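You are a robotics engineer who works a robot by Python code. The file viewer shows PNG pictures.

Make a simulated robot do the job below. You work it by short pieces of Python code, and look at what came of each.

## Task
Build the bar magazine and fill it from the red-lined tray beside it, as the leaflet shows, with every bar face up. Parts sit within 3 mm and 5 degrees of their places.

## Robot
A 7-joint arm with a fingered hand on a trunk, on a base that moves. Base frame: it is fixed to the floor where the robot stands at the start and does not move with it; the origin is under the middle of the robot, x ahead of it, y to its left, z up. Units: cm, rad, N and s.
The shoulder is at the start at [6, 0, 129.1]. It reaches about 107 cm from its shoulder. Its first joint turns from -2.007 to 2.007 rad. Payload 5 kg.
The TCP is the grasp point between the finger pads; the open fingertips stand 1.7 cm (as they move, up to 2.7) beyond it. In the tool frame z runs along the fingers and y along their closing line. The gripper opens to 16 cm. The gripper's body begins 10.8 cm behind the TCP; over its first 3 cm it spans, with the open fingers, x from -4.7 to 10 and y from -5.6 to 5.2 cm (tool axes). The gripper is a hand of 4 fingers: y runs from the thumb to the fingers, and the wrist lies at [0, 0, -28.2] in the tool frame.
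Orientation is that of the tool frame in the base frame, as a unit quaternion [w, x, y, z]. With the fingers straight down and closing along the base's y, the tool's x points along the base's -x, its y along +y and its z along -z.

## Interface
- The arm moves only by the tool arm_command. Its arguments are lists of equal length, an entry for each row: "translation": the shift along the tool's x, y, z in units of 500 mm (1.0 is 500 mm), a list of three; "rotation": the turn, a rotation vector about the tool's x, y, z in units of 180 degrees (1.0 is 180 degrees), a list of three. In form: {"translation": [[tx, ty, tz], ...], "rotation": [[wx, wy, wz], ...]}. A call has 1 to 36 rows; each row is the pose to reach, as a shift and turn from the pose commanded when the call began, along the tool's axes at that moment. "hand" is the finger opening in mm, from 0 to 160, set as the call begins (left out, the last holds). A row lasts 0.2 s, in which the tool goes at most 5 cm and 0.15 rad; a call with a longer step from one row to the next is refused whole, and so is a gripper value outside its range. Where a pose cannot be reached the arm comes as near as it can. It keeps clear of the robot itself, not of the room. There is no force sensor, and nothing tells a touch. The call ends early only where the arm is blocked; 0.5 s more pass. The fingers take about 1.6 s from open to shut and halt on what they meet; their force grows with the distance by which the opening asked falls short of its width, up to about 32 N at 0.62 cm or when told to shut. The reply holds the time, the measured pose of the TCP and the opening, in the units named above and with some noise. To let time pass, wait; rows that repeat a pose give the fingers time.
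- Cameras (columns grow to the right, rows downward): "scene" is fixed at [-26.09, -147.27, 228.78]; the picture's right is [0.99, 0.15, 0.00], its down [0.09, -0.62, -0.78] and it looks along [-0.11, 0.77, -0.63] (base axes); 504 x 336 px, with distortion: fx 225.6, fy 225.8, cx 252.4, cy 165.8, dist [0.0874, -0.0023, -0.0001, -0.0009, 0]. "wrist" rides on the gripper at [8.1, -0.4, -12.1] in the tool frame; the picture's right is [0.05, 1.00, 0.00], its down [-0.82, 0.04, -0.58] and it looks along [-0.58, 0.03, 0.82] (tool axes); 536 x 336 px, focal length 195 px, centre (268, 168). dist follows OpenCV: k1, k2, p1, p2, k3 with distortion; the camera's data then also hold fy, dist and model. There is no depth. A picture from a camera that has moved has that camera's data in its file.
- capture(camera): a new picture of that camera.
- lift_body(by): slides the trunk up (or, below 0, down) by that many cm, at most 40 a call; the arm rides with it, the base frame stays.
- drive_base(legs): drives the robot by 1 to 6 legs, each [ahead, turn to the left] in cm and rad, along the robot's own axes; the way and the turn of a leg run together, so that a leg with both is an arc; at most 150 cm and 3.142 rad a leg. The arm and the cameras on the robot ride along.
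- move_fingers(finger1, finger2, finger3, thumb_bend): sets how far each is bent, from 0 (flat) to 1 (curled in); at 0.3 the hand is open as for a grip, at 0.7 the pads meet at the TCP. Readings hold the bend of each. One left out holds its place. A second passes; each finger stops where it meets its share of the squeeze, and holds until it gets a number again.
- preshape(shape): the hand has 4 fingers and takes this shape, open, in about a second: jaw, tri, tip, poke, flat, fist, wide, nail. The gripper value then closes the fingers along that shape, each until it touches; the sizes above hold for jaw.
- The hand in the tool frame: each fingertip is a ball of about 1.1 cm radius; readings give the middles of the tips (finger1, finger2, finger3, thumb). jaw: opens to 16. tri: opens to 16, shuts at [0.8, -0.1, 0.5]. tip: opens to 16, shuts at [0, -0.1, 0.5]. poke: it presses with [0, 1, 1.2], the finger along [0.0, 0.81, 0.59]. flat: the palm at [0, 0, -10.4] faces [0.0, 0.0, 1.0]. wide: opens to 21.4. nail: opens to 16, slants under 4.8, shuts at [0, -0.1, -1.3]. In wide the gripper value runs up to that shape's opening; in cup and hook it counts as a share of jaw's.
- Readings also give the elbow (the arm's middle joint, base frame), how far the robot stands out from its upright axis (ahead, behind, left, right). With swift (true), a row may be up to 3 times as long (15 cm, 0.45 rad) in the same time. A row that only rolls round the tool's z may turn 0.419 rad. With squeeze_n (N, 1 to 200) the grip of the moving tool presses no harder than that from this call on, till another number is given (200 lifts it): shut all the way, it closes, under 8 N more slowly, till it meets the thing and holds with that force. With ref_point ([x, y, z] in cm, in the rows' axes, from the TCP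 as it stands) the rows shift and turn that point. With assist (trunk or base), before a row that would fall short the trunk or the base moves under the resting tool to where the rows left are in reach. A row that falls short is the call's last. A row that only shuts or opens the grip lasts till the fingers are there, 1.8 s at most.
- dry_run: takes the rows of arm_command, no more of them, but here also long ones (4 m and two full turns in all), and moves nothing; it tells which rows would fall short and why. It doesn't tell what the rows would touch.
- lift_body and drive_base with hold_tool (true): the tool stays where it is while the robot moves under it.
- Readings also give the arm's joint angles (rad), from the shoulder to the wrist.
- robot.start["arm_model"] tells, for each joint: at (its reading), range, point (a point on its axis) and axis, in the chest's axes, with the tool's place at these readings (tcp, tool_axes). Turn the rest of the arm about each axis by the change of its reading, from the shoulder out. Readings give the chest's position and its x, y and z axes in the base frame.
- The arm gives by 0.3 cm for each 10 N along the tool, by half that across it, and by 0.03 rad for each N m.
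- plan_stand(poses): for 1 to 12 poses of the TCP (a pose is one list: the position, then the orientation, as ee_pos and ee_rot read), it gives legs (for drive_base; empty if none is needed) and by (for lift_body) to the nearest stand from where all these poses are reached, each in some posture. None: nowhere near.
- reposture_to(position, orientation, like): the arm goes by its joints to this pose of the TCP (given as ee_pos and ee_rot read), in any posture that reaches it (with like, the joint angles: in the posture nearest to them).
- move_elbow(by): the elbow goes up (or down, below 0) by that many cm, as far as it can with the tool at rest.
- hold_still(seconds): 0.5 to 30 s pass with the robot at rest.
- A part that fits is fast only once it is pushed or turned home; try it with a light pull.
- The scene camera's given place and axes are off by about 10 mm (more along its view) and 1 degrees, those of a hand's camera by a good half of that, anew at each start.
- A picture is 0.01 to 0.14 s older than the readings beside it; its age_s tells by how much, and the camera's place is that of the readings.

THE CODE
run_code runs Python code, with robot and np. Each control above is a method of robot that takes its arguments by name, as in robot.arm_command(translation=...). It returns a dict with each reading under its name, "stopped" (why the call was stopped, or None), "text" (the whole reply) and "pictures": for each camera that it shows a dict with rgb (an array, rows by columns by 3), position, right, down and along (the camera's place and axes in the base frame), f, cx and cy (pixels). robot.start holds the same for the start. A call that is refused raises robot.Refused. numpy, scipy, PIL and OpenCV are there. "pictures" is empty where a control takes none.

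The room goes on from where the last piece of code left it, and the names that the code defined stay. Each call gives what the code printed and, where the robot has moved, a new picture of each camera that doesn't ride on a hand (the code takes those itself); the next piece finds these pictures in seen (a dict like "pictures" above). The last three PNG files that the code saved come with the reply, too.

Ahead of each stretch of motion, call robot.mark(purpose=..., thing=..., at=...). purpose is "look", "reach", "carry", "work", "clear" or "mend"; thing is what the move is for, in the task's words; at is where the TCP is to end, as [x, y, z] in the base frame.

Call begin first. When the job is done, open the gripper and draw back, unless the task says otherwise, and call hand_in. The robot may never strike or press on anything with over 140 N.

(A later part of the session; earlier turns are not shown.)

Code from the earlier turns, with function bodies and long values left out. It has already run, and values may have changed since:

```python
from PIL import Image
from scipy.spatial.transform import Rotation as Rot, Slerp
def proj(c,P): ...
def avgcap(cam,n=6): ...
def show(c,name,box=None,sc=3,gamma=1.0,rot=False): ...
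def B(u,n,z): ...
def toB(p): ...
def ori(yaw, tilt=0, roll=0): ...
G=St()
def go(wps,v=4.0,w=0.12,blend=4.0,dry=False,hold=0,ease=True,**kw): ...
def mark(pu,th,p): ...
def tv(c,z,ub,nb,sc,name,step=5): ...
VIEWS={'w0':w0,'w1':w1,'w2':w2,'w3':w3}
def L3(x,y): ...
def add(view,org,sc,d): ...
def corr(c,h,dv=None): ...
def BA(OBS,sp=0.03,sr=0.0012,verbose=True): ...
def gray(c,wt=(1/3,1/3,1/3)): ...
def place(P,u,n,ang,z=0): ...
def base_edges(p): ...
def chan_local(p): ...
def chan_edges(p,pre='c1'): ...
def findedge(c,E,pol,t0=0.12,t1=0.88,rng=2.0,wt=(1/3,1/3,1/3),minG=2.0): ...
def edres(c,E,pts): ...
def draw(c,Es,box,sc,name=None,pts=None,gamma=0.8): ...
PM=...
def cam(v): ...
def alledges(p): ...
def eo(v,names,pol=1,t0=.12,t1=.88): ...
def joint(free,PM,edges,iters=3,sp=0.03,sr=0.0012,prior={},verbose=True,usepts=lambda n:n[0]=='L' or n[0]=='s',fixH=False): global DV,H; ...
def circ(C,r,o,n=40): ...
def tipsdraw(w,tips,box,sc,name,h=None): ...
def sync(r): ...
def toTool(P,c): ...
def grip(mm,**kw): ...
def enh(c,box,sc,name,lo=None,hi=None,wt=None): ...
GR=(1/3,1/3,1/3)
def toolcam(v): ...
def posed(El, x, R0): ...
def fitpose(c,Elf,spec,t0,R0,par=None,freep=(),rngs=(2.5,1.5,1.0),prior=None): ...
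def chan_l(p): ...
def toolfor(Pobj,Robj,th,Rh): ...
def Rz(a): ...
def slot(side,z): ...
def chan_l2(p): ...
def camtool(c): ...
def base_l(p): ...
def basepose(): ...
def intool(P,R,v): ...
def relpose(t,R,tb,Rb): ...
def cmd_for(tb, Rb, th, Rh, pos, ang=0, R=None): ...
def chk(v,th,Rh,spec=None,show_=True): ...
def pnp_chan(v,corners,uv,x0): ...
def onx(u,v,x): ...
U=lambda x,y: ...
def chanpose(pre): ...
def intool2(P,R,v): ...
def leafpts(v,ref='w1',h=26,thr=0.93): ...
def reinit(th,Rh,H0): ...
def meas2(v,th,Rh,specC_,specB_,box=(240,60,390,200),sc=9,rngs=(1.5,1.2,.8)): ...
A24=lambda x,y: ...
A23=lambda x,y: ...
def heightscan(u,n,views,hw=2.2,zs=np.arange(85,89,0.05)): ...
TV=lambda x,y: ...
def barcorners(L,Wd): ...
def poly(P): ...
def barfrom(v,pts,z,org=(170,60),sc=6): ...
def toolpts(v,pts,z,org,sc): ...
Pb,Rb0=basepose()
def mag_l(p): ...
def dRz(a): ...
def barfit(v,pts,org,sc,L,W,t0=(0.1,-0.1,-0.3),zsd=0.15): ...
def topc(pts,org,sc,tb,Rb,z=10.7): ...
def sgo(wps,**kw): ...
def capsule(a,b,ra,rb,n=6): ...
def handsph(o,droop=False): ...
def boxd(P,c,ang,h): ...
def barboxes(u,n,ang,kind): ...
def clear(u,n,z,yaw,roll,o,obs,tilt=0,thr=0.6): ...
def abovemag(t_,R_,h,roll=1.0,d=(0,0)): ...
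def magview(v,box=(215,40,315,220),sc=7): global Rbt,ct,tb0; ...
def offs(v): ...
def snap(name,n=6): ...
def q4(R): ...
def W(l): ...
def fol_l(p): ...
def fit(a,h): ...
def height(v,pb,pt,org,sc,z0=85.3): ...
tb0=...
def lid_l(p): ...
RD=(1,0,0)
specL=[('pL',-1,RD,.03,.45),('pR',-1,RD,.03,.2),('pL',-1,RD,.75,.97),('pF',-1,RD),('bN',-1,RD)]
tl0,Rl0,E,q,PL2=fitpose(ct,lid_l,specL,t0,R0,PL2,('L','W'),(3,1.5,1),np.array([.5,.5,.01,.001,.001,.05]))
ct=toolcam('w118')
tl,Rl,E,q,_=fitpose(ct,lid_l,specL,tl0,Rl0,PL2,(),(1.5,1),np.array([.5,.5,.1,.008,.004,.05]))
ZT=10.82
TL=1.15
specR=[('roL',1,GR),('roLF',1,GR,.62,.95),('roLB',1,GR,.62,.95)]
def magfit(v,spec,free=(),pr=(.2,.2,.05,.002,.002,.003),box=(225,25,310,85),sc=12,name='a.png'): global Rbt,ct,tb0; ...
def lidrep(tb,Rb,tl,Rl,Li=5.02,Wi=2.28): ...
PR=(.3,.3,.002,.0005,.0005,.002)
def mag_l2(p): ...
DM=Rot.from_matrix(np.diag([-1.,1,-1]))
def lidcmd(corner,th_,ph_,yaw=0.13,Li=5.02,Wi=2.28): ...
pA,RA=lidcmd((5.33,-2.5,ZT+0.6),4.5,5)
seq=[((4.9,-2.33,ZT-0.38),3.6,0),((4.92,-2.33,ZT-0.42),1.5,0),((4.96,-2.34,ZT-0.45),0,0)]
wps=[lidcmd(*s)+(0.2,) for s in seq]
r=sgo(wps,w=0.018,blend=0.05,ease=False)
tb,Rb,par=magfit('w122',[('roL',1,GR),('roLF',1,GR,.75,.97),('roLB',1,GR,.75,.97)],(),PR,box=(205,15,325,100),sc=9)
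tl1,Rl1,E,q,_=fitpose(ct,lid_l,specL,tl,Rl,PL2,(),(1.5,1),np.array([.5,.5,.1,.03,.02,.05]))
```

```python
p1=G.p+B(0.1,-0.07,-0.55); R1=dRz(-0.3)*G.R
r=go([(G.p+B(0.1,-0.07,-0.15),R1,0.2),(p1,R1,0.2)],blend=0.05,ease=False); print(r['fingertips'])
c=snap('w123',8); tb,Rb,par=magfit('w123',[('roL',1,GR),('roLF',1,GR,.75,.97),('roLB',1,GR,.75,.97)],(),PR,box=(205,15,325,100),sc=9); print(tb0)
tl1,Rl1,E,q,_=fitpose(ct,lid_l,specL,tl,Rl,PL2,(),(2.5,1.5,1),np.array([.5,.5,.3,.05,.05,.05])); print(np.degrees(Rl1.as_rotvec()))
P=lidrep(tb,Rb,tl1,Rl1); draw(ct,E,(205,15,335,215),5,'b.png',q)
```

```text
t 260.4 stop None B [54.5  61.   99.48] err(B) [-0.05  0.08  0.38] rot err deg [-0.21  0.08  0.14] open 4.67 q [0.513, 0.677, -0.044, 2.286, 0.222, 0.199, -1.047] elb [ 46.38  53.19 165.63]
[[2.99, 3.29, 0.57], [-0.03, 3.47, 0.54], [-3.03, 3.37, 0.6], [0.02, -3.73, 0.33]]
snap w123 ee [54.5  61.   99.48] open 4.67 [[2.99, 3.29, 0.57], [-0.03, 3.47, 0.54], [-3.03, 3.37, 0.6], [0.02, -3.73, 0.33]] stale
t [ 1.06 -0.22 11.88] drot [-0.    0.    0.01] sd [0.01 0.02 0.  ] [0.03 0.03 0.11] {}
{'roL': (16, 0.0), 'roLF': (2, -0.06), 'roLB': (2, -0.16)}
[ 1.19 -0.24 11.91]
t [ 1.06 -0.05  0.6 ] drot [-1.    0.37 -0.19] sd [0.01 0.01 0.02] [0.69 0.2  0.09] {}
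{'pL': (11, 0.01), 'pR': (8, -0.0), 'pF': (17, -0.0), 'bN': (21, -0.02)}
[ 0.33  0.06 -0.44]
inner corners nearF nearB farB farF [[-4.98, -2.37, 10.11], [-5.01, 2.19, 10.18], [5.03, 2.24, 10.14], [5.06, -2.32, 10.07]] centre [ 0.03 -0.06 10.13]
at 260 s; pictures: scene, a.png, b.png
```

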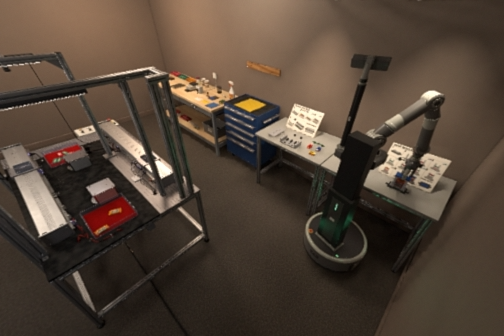

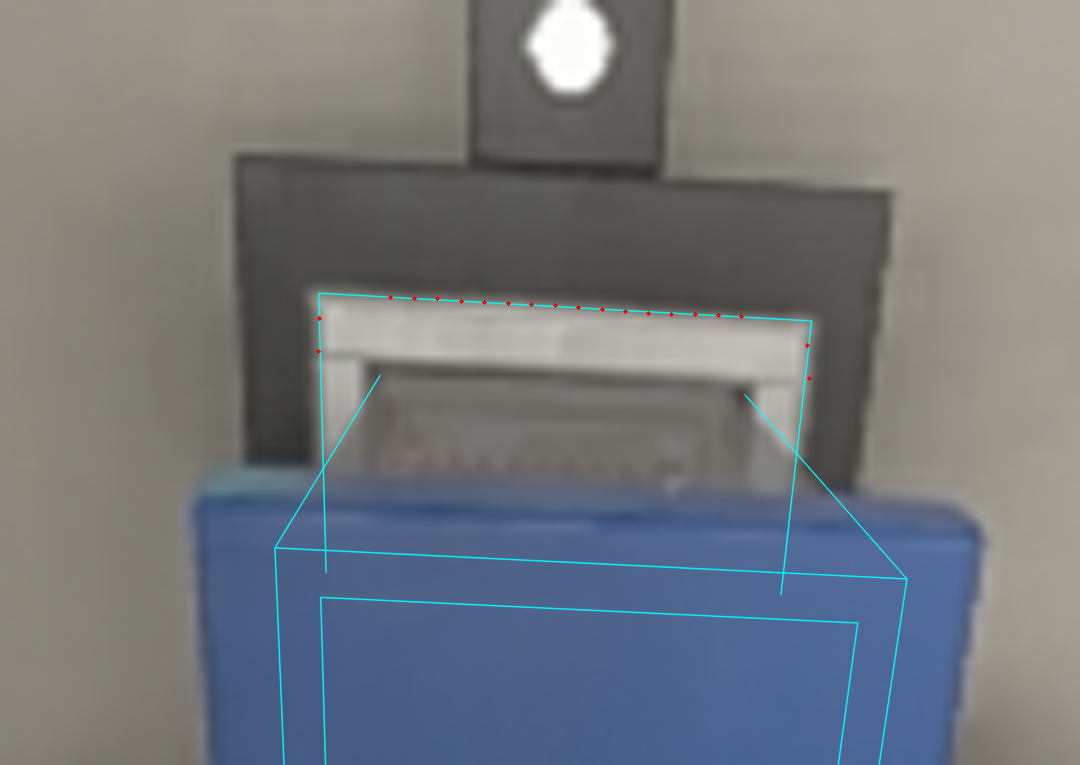

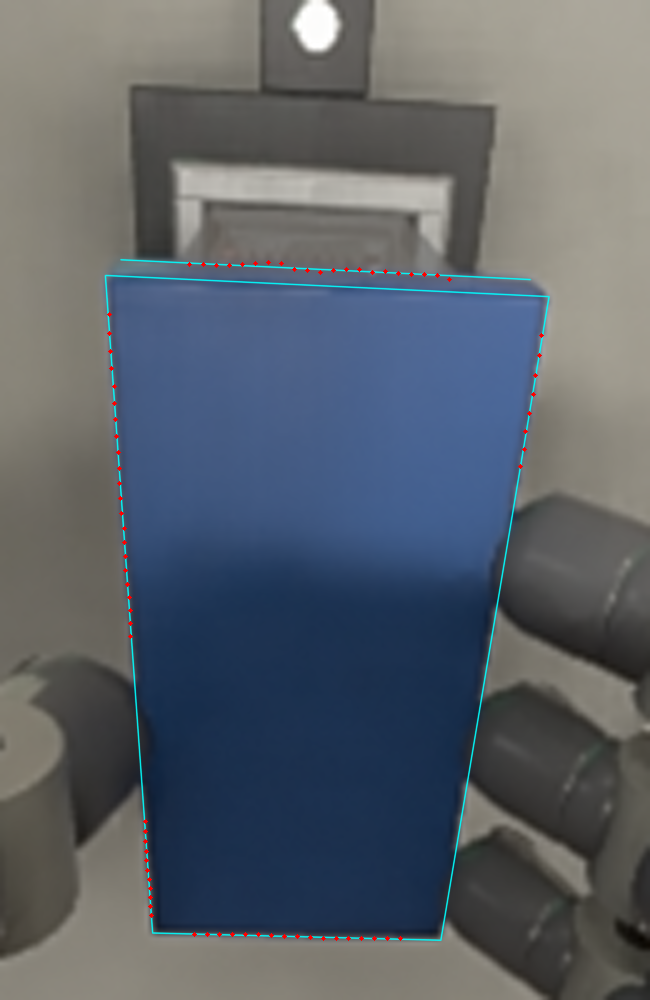

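```python
sp=[('roL',1,GR),('roLF',1,GR,.75,.97),('roLB',1,GR,.75,.97)]
def lidcheck(v):
    global tb,Rb,tl1,Rl1
    c=snap(v,6); tb,Rb,par=magfit(v,sp,(),PR,name=None)
    tl1,Rl1,E,q,_=fitpose(ct,lid_l,specL,tl1,Rl1,PL2,(),(2.5,1.5,1),np.array([.5,.5,.3,.05,.05,.05])); print(np.degrees(Rl1.as_rotvec()))
    P=lidrep(tb,Rb,tl1,Rl1); draw(ct,E,(205,15,335,215),5,'b.png',q); return P
r=go([(G.p+B(-0.03,0,-0.55),G.R)],v=0.2,ease=False,squeeze_n=20); print(r['fingertips'])
P=lidcheck('w124')
```

```text
t 261.2 stop None B [54.44 61.09 99.13] err(B) [-0.07  0.17  0.58] rot err deg [-0.07  0.01  0.03] open 4.78 q [0.515, 0.682, -0.04, 2.286, 0.225, 0.188, -1.044] elb [ 46.6   53.36 165.27]
[[2.96, 3.32, 0.49], [0.0, 3.38, 0.63], [-3.06, 3.3, 0.57], [0.02, -3.73, 0.33]]
snap w124 ee [54.44 61.09 99.13] open 4.78 [[2.96, 3.32, 0.49], [0.0, 3.38, 0.63], [-3.06, 3.3, 0.57], [0.02, -3.73, 0.33]] stale
t [ 1.01 -0.31 11.57] drot [-0.   -0.    0.02] sd [0.01 0.03 0.  ] [0.03 0.03 0.11] {}
{'roL': (16, -0.0), 'roLF': (2, 0.02), 'roLB': (2, 0.08)}
t [ 1.07 -0.06  0.37] drot [0.66 0.12 0.  ] sd [0.01 0.01 0.02] [0.7  0.19 0.09] {}
{'pL': (11, 0.02), 'pR': (8, -0.0), 'pF': (17, -0.0), 'bN': (19, -0.07)}
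[ 0.98  0.18 -0.44]
inner corners nearF nearB farB farF [[-5.05, -2.34, 10.05], [-5.07, 2.22, 10.1], [4.97, 2.26, 10.04], [4.99, -2.3, 10.0]] centre [-0.04 -0.04 10.05]
at 261 s; pictures: scene, b.png
```

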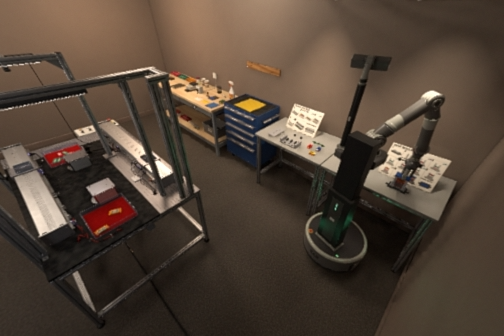

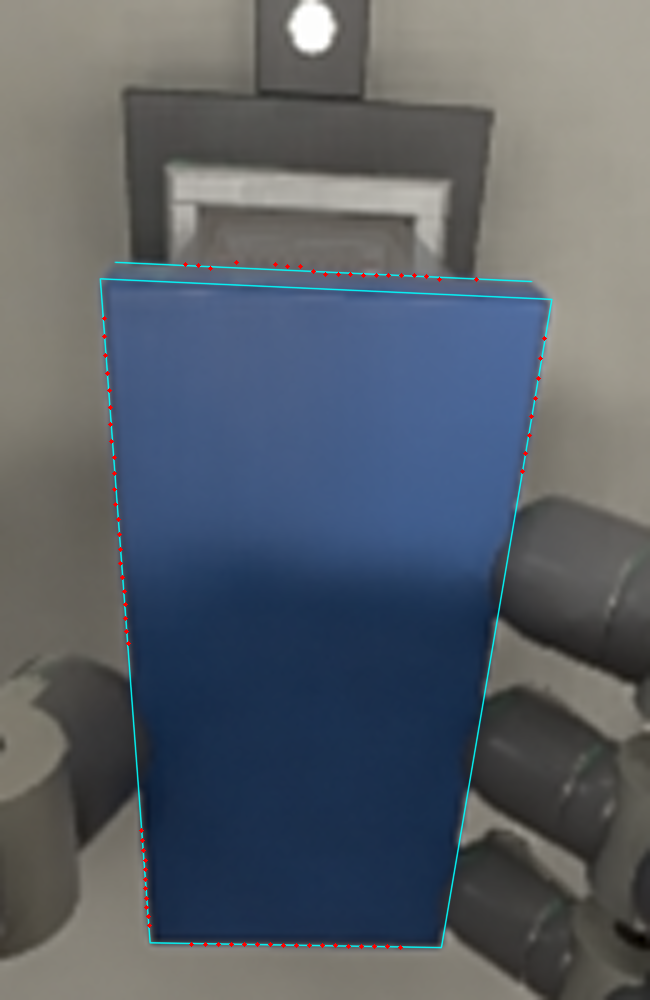

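```python
r=go([(G.p+B(0.03,-0.03,0.85),G.R)],v=0.25,ease=False,squeeze_n=10); print(r['fingertips'])
P=lidcheck('w125')
```

```text
t 262.4 stop None B [54.54 61.08 99.47] err(B) [-0.    0.18  0.07] rot err deg [-0.21  0.08  0.14] open 4.82 q [0.517, 0.672, -0.044, 2.288, 0.216, 0.201, -1.047] elb [ 46.37  52.93 165.7 ]
[[2.99, 3.43, 0.66], [-0.04, 3.45, 0.59], [-2.97, 3.4, 0.64], [0.02, -3.73, 0.33]]
snap w125 ee [54.54 61.08 99.47] open 4.82 [[2.99, 3.43, 0.66], [-0.04, 3.45, 0.59], [-2.97, 3.4, 0.64], [0.02, -3.73, 0.33]] stale
t [ 1.11 -0.18 11.91] drot [-0.    0.   -0.01] sd [0.01 0.02 0.  ] [0.03 0.03 0.11] {}
{'roL': (16, -0.0), 'roLF': (2, -0.24), 'roLB': (2, -0.22)}
t [ 0.89 -0.06  0.61] drot [1.39 0.89 0.21] sd [0.01 0.01 0.02] [0.67 0.2  0.09] {}
{'pL': (11, -0.02), 'pR': (8, -0.01), 'pF': (17, 0.01), 'bN': (24, 0.0)}
[ 2.37  1.07 -0.23]
inner corners nearF nearB farB farF [[-4.75, -2.45, 10.31], [-4.75, 2.11, 10.23], [5.28, 2.11, 9.98], [5.29, -2.45, 10.06]] centre [ 0.27 -0.17 10.14]
at 262 s; pictures: scene, b.png
```

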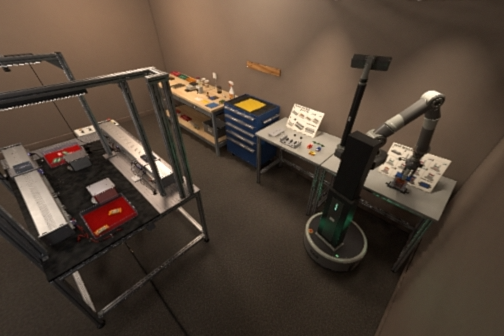

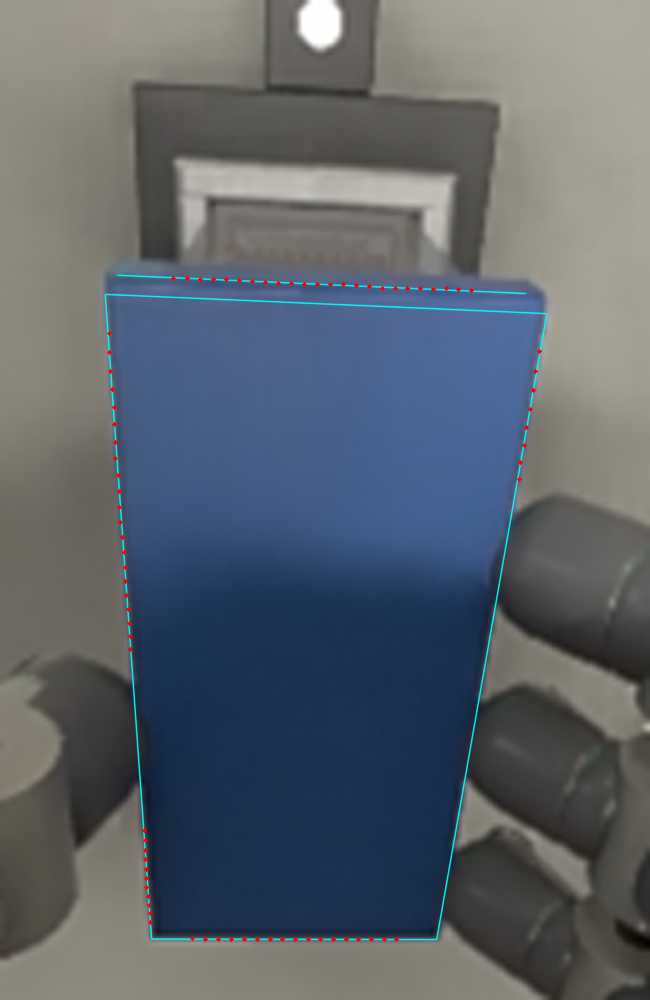

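```python
tl1,Rl1=np.array([1.06,-0.05,0.62]),Rl
r=go([(G.p+B(-0.04,0,0.32),G.R)],v=0.2,ease=False); print(r['fingertips'])
specL=[('pL',-1,RD,.03,.45),('pR',-1,RD,.03,.2),('pL',-1,RD,.75,.97),('pF',-1,RD),('bN',-1,(1,0,-1))]
def lidcheck(v):
    global tb,Rb,tl1,Rl1
    c=snap(v,6) if v not in VIEWS else VIEWS[v]; tb,Rb,par=magfit(v,sp,(),PR,name=None)
    tl1,Rl1,E,q,_=fitpose(ct,lid_l,specL,tl1,Rl1,PL2,(),(2,1.5,1),np.array([.5,.5,.3,.05,.05,.05])); print(np.degrees(Rl1.as_rotvec()))
    P=lidrep(tb,Rb,tl1,Rl1); draw(ct,E,(205,15,335,215),5,'b.png',q); return P
P=lidcheck('w125'); P=lidcheck('w126')
```

```text
t 263.1 stop None B [54.56 60.9  99.81] err(B) [0.06 0.01 0.09] rot err deg [-0.32  0.05  0.03] open 4.83 q [0.513, 0.663, -0.047, 2.292, 0.213, 0.209, -1.047] elb [ 46.17  52.84 165.86]
[[2.99, 3.43, 0.66], [-0.04, 3.45, 0.59], [-2.97, 3.4, 0.64], [0.02, -3.73, 0.33]]
t [ 1.11 -0.18 11.91] drot [-0.    0.   -0.01] sd [0.01 0.02 0.  ] [0.03 0.03 0.11] {}
{'roL': (16, -0.0), 'roLF': (2, -0.24), 'roLB': (2, -0.22)}
t [ 1.06 -0.05  0.54] drot [ 0.79  0.27 -0.12] sd [0.01 0.01 0.02] [0.68 0.2  0.09] {}
{'pL': (11, 0.0), 'pR': (8, -0.01), 'pF': (17, 0.0), 'bN': (25, -0.0)}
[ 2.11 -0.03 -0.37]
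inner corners nearF nearB farB farF [[-4.9, -2.45, 10.27], [-4.91, 2.11, 10.21], [5.13, 2.14, 10.15], [5.14, -2.42, 10.22]] centre [ 0.11 -0.16 10.21]
snap w126 ee [54.56 60.9  99.81] open 4.83 [[2.99, 3.43, 0.66], [-0.04, 3.45, 0.59], [-2.97, 3.4, 0.64], [0.02, -3.73, 0.33]] stale
t [ 1.12 -0.14 12.2 ] drot [ 0.   -0.   -0.02] sd [0.01 0.02 0.  ] [0.03 0.03 0.11] {}
{'roL': (16, 0.0), 'roLF': (2, 0.14), 'roLB': (2, 0.14)}
t [ 1.06 -0.05  0.54] drot [0.02 0.05 0.01] sd [0.01 0.01 0.02] [0.68 0.2  0.09] {}
{'pL': (11, 0.01), 'pR': (8, -0.0), 'pF': (17, 0.0), 'bN': (25, -0.0)}
[ 2.13  0.02 -0.36]
inner corners nearF nearB farB farF [[-4.9, -2.49, 10.56], [-4.91, 2.07, 10.5], [5.13, 2.09, 10.44], [5.14, -2.47, 10.51]] centre [ 0.11 -0.2  10.5 ]
at 263 s; pictures: scene, b.png
```

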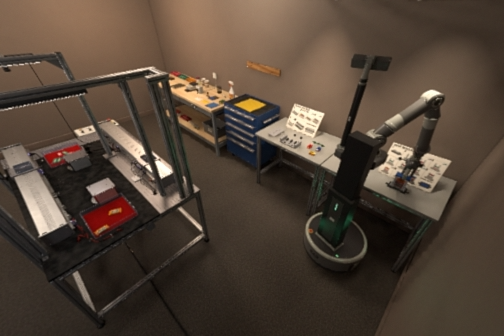

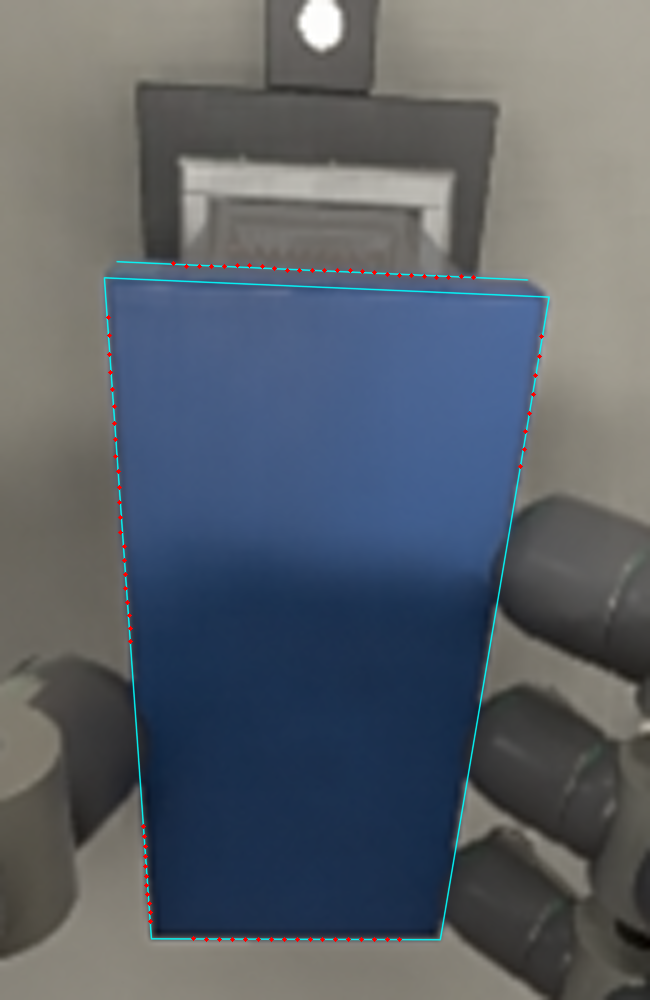

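```python
p0=G.p+B(-0.12,0.15,-0.25); p1=G.p+B(-0.14,0.12,-1.75); pn=G.p+B(-0.14,0.12,-0.45)
r=go([(p0,G.R,0.2),(p1,G.R,0.25)],blend=0.05,ease=False,squeeze_n=28); print(r['fingertips'])
tl1=tl1+[0,0,-0.25]; P=lidcheck('w127')
```

```text
t 265.0 stop None B [54.26 61.15 99.02] err(B) [-0.1   0.14  1.05] rot err deg [ 0.11 -0.18  0.13] open 4.8 q [0.517, 0.688, -0.035, 2.285, 0.222, 0.18, -1.037] elb [ 46.72  53.23 165.16]
[[3.03, 3.3, 0.47], [0.01, 3.31, 0.5], [-3.01, 3.28, 0.49], [0.01, -3.69, 0.44]]
snap w127 ee [54.26 61.15 99.02] open 4.8 [[3.03, 3.3, 0.47], [0.01, 3.31, 0.5], [-3.01, 3.28, 0.49], [0.01, -3.69, 0.44]] stale
t [ 0.96 -0.36 11.41] drot [-0.    0.    0.01] sd [0.01 0.02 0.  ] [0.03 0.03 0.11] {}
{'roL': (16, 0.0), 'roLF': (2, -0.1), 'roLB': (2, -0.14)}
t [ 1.06 -0.06  0.25] drot [-0.49  0.33  0.04] sd [0.01 0.01 0.02] [0.66 0.19 0.09] {}
{'pL': (11, -0.0), 'pR': (8, -0.01), 'pF': (17, 0.0), 'bN': (25, -0.0)}
[ 1.64  0.35 -0.33]
inner corners nearF nearB farB farF [[-5.11, -2.31, 10.06], [-5.13, 2.25, 10.05], [4.91, 2.3, 9.98], [4.93, -2.26, 9.98]] centre [-0.1  -0.01 10.02]
at 265 s; pictures: scene, b.png
```

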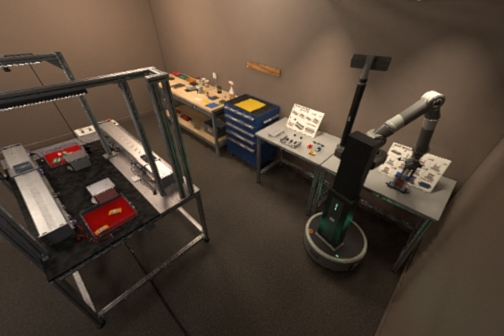

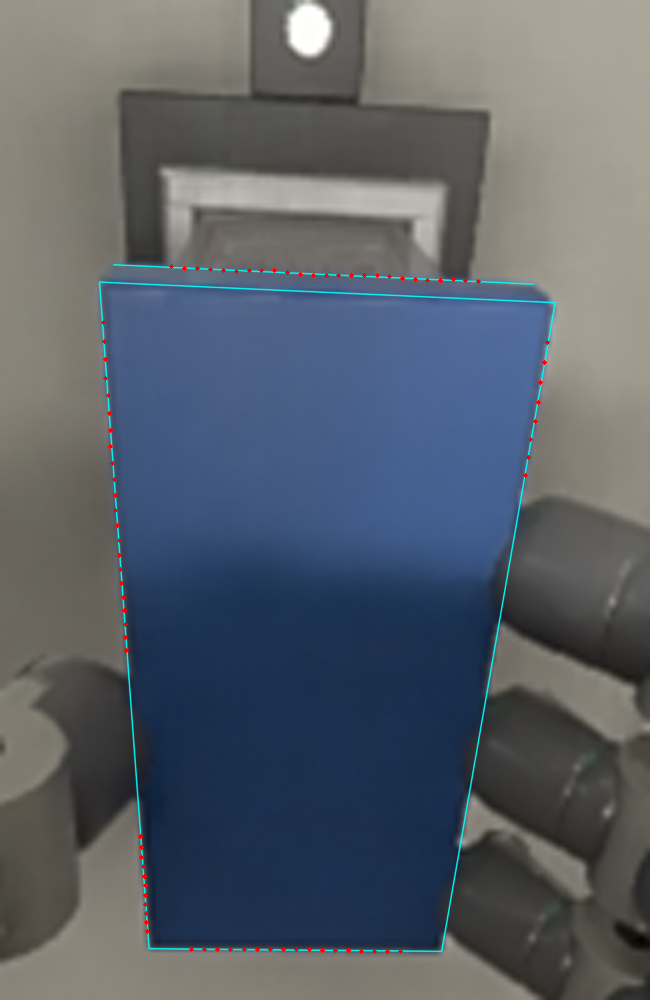

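```python
r=go([(G.p+B(0.03,0.02,1.17),G.R)],v=0.35,ease=False,squeeze_n=8); print(r['fingertips'])
tl1=tl1+[0,0,0.2]; P=lidcheck('w128')
mark('clear','lid',G.p+[0,0,8])
r=grip(85,squeeze_n=15)
P=lidcheck('w129')
```

```text
t 266.2 stop None B [54.28 61.15 99.34] err(B) [-0.11  0.12  0.2 ] rot err deg [0.04 0.04 0.28] open 4.82 q [0.515, 0.677, -0.037, 2.29, 0.218, 0.188, -1.037] elb [ 46.42  53.22 165.64]
[[2.97, 3.46, 0.63], [-0.08, 3.32, 0.57], [-3.0, 3.42, 0.64], [-0.08, -3.7, 0.44]]
snap w128 ee [54.28 61.15 99.34] open 4.82 [[2.97, 3.46, 0.63], [-0.08, 3.32, 0.57], [-3.0, 3.42, 0.64], [-0.08, -3.7, 0.44]] stale
t [ 0.87 -0.41 11.76] drot [-0.  0. -0.] sd [0.01 0.02 0.  ] [0.03 0.03 0.11] {}
{'roL': (16, 0.0), 'roLF': (2, -0.06), 'roLB': (2, -0.38)}
t [ 1.06 -0.04  0.44] drot [ 0.36 -0.34 -0.04] sd [0.01 0.01 0.02] [0.67 0.2  0.09] {}
{'pL': (11, -0.0), 'pR': (8, -0.01), 'pF': (17, 0.0), 'bN': (25, -0.0)}
[ 2.01  0.01 -0.37]
inner corners nearF nearB farB farF [[-5.17, -2.23, 10.2], [-5.19, 2.32, 10.17], [4.85, 2.36, 10.14], [4.87, -2.2, 10.17]] centre [-0.16  0.06 10.17]
t 267.5 stop None B [54.26 61.07 99.12] err(B) [-0.13  0.03 -0.02] rot err deg [-0.25  0.19  0.03] open 8.38 q [0.511, 0.682, -0.038, 2.288, 0.218, 0.19, -1.035] elb [ 46.49  53.33 165.45]
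[[2.95, 5.23, 0.67], [-0.02, 5.24, 0.66], [-3.01, 5.21, 0.5], [0.04, -5.47, 0.46]] [0.49, 0.49, 0.49, 0.49]
snap w129 ee [54.26 61.07 99.12] open 8.38 [[2.95, 5.23, 0.67], [-0.02, 5.24, 0.66], [-3.01, 5.21, 0.5], [0.04, -5.47, 0.46]] stale
t [ 0.83 -0.26 11.49] drot [-0.    0.   -0.02] sd [0.01 0.03 0.  ] [0.03 0.03 0.11] {}
{'roL': (16, -0.0), 'roLF': (2, -0.27), 'roLB': (2, -0.43)}
t [ 1.02 -0.01  0.3 ] drot [-1.46 -0.   -0.04] sd [0.01 0.01 0.02] [0.67 0.19 0.09] {}
{'pL': (11, 0.0), 'pR': (8, -0.01), 'pF': (17, 0.0), 'bN': (25, 0.0)}
[ 0.55 -0.   -0.4 ]
inner corners nearF nearB farB farF [[-5.16, -2.27, 10.04], [-5.18, 2.29, 10.09], [4.86, 2.33, 10.05], [4.88, -2.23, 10.0]] centre [-0.15  0.03 10.05]
at 268 s; pictures: scene, b.png
```

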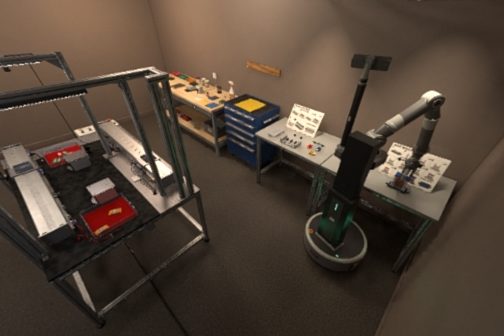

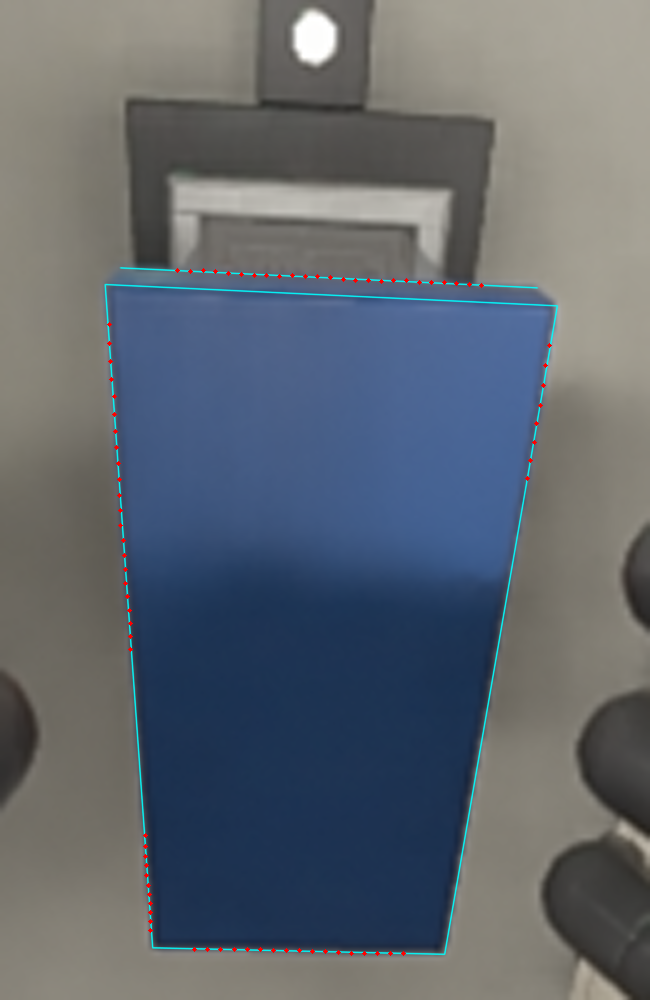

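```python
pc=toB(G.p); p1=B(55,50.5,105.5); R1=ori(72,0,0)
wps=[(B(pc[0],pc[1],105.5),G.R,2.5),(p1,R1,3)]
mark('clear','bar magazine',p1)
r=sgo(wps,blend=2,w=0.14,hand=110)
c=snap('w130',8); show(c,'b.png',None,2,0.8)
uv=proj(cam('w130'),np.array([B(53.3,61.1,93)]))[0].astype(int); box=(uv[0]-65,max(0,uv[1]-60),uv[0]+65,uv[1]+60); enh(c,box,8,'a.png',0,210)
```

```text
13 rows: every row is in reach
fingertips at the last pose, as now bent (base frame): [[68.4, 12.3, 104.9], [70.9, 14.0, 104.9], [73.3, 15.8, 104.9], [77.3, 5.5, 105.1]]
t 270.6 stop None B [ 54.96  50.62 105.56] err(B) [-0.04  0.12  0.06] rot err deg [0.07 0.09 0.4 ] open 10.73 q [0.916, 0.433, 0.148, 2.494, -0.339, 0.26, -2.047] elb [ 45.9   41.62 171.43]
snap w130 ee [ 54.96  50.62 105.56] open 10.73 [[3.01, 6.51, 0.61], [-0.04, 6.53, 0.51], [-2.98, 6.53, 0.61], [0.01, -6.71, 0.38]] stale
at 271 s; pictures: scene, b.png, a.png
```

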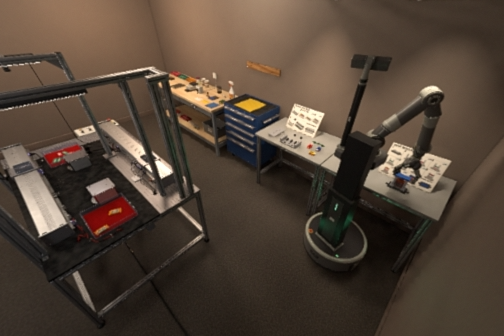

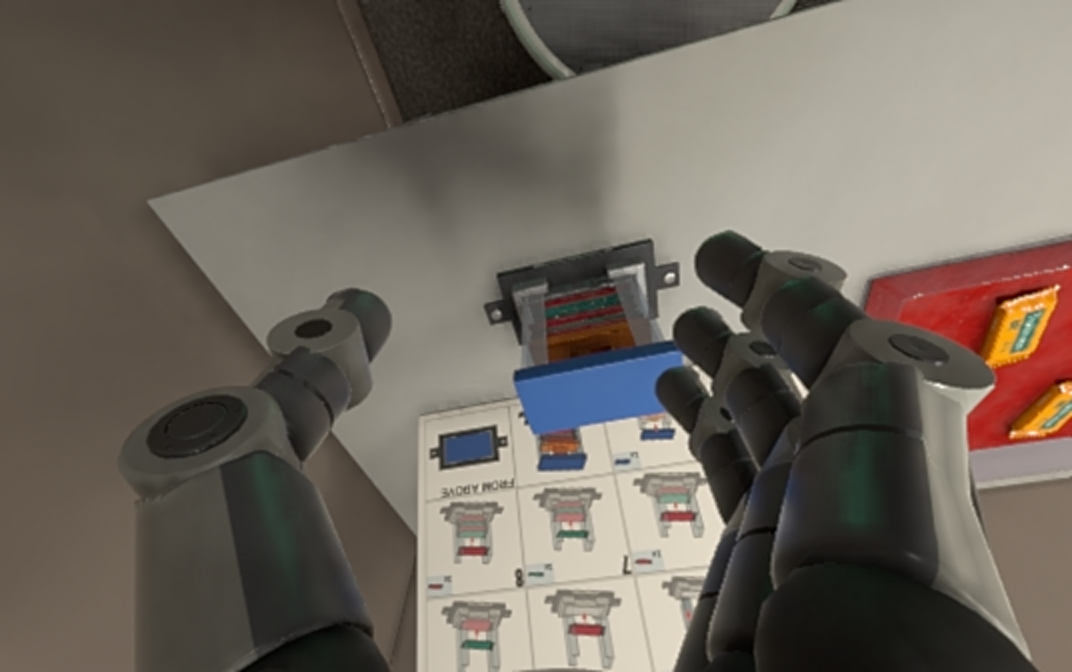

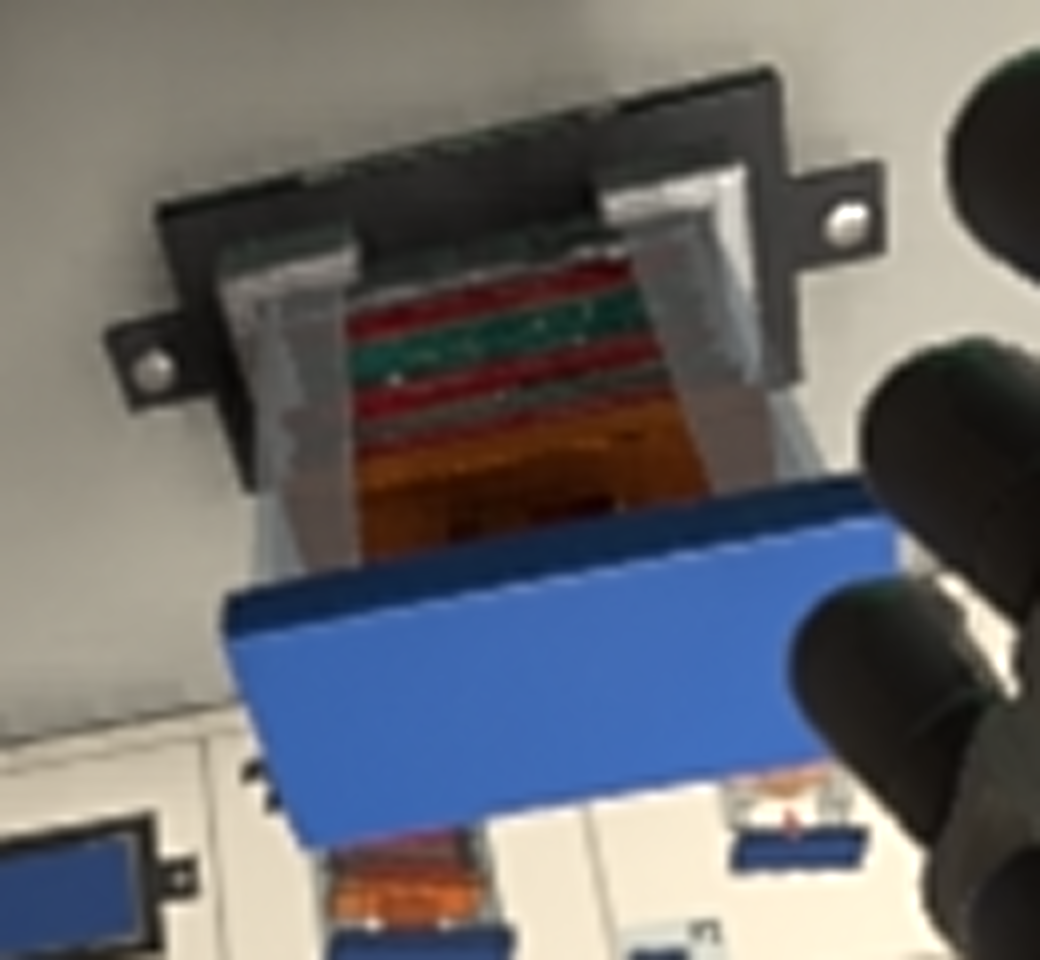

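```python
def tomag(P): return Rb0.inv().apply(np.array([B(*p) for p in P])-Pb)
org=box[:2]
S=tomag(barfrom('w130',[(150,368),(846,222)],85.9,org,8)); print('screws',S.round(2),S.mean(0).round(2))
Rm=tomag(barfrom('w130',[(218,288),(746,166)],PM['zp'],org,8)); print('rim front corners',Rm.round(2))
Lc=tomag(barfrom('w130',[(224,641),(303,851),(860,517),(820,763)],PM['zp']+11.2,org,8)); print('lid top',Lc.round(2))
Lb=tomag(barfrom('w130',[(224,597),(860,477)],PM['zp']+10.05,org,8)); print('lid bottom',Lb.round(2))
print('orange now',barfrom('w130',[(1022,326),(1050,410)],86.6,(0,0),2).round(1))
a=tv(cam('w34'),86.5,(-4,20),(68,98),20,None,2); b=tv(cam('w95'),86.5,(-4,20),(68,98),20,None,2); c2=tv(cam('w130'),86.5,(-4,20),(68,98),20,None,2)
Image.fromarray(np.hstack([a,b,c2])).save('a.png')
s=avgcap('scene',6); enh(s,(370,135,470,215),10,'b.png',0,220)
```

```text
screws [[ 8.18 -0.2  -1.74]
 [-8.16 -0.17 -1.74]] [ 0.01 -0.19 -1.74]
rim front corners [[ 5.68 -2.84 -0.  ]
 [-5.75 -3.   -0.  ]]
lid top [[ 5.16 -2.54 11.2 ]
 [ 5.13  2.66 11.2 ]
 [-4.86 -2.65 11.2 ]
 [-3.99  2.61 11.2 ]]
lid bottom [[ 5.22 -2.49 10.05]
 [-5.18 -2.47 10.05]]
orange now [[12.8 74.6 86.6]
 [ 4.5 88.7 86.6]]
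at 271 s; pictures: a.png, b.png
```

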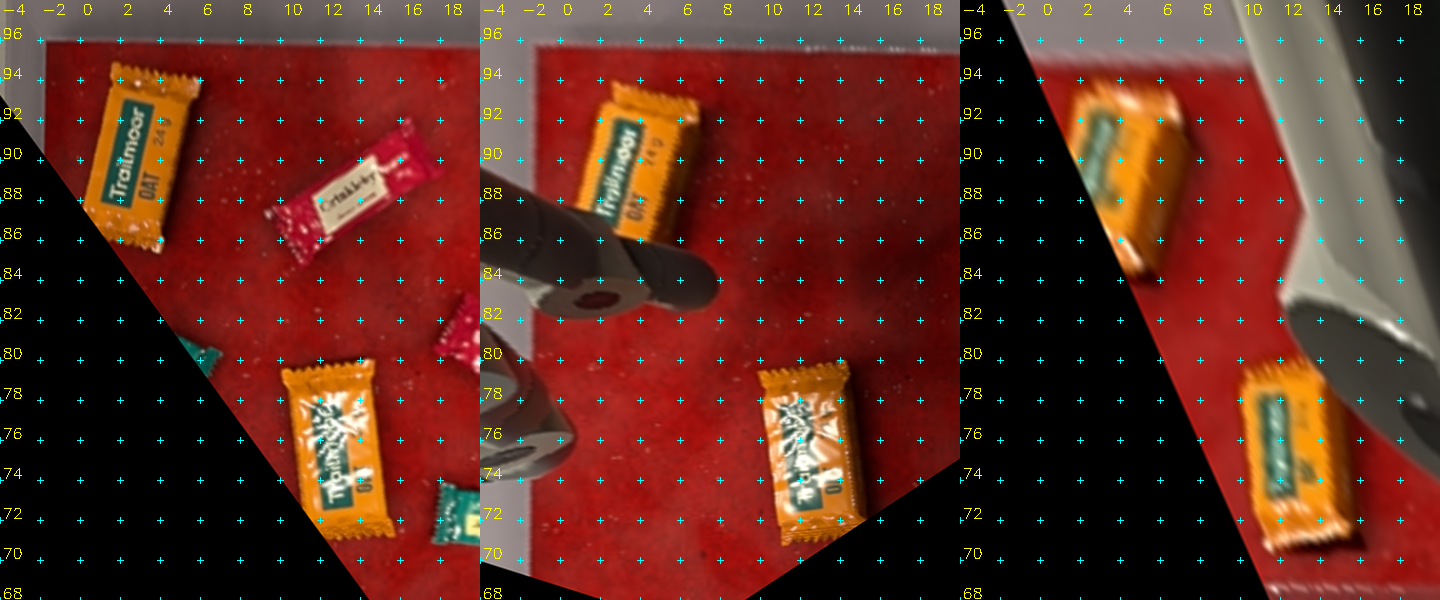

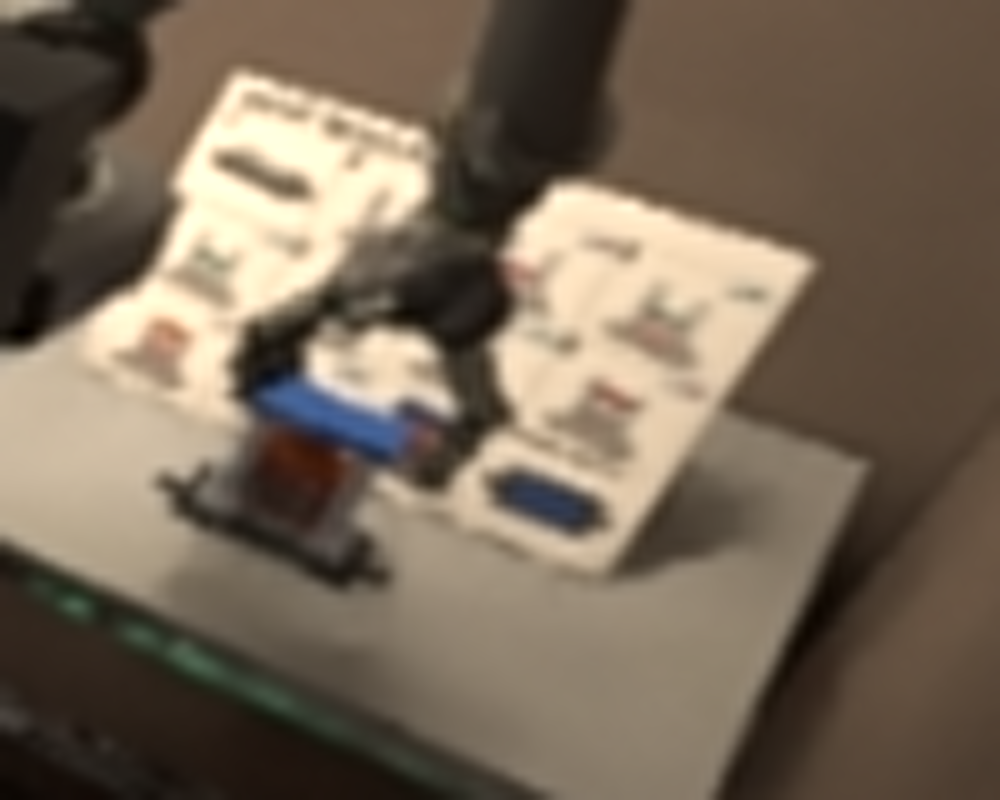

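Request:
hand_in()

```text
Handed in.
```

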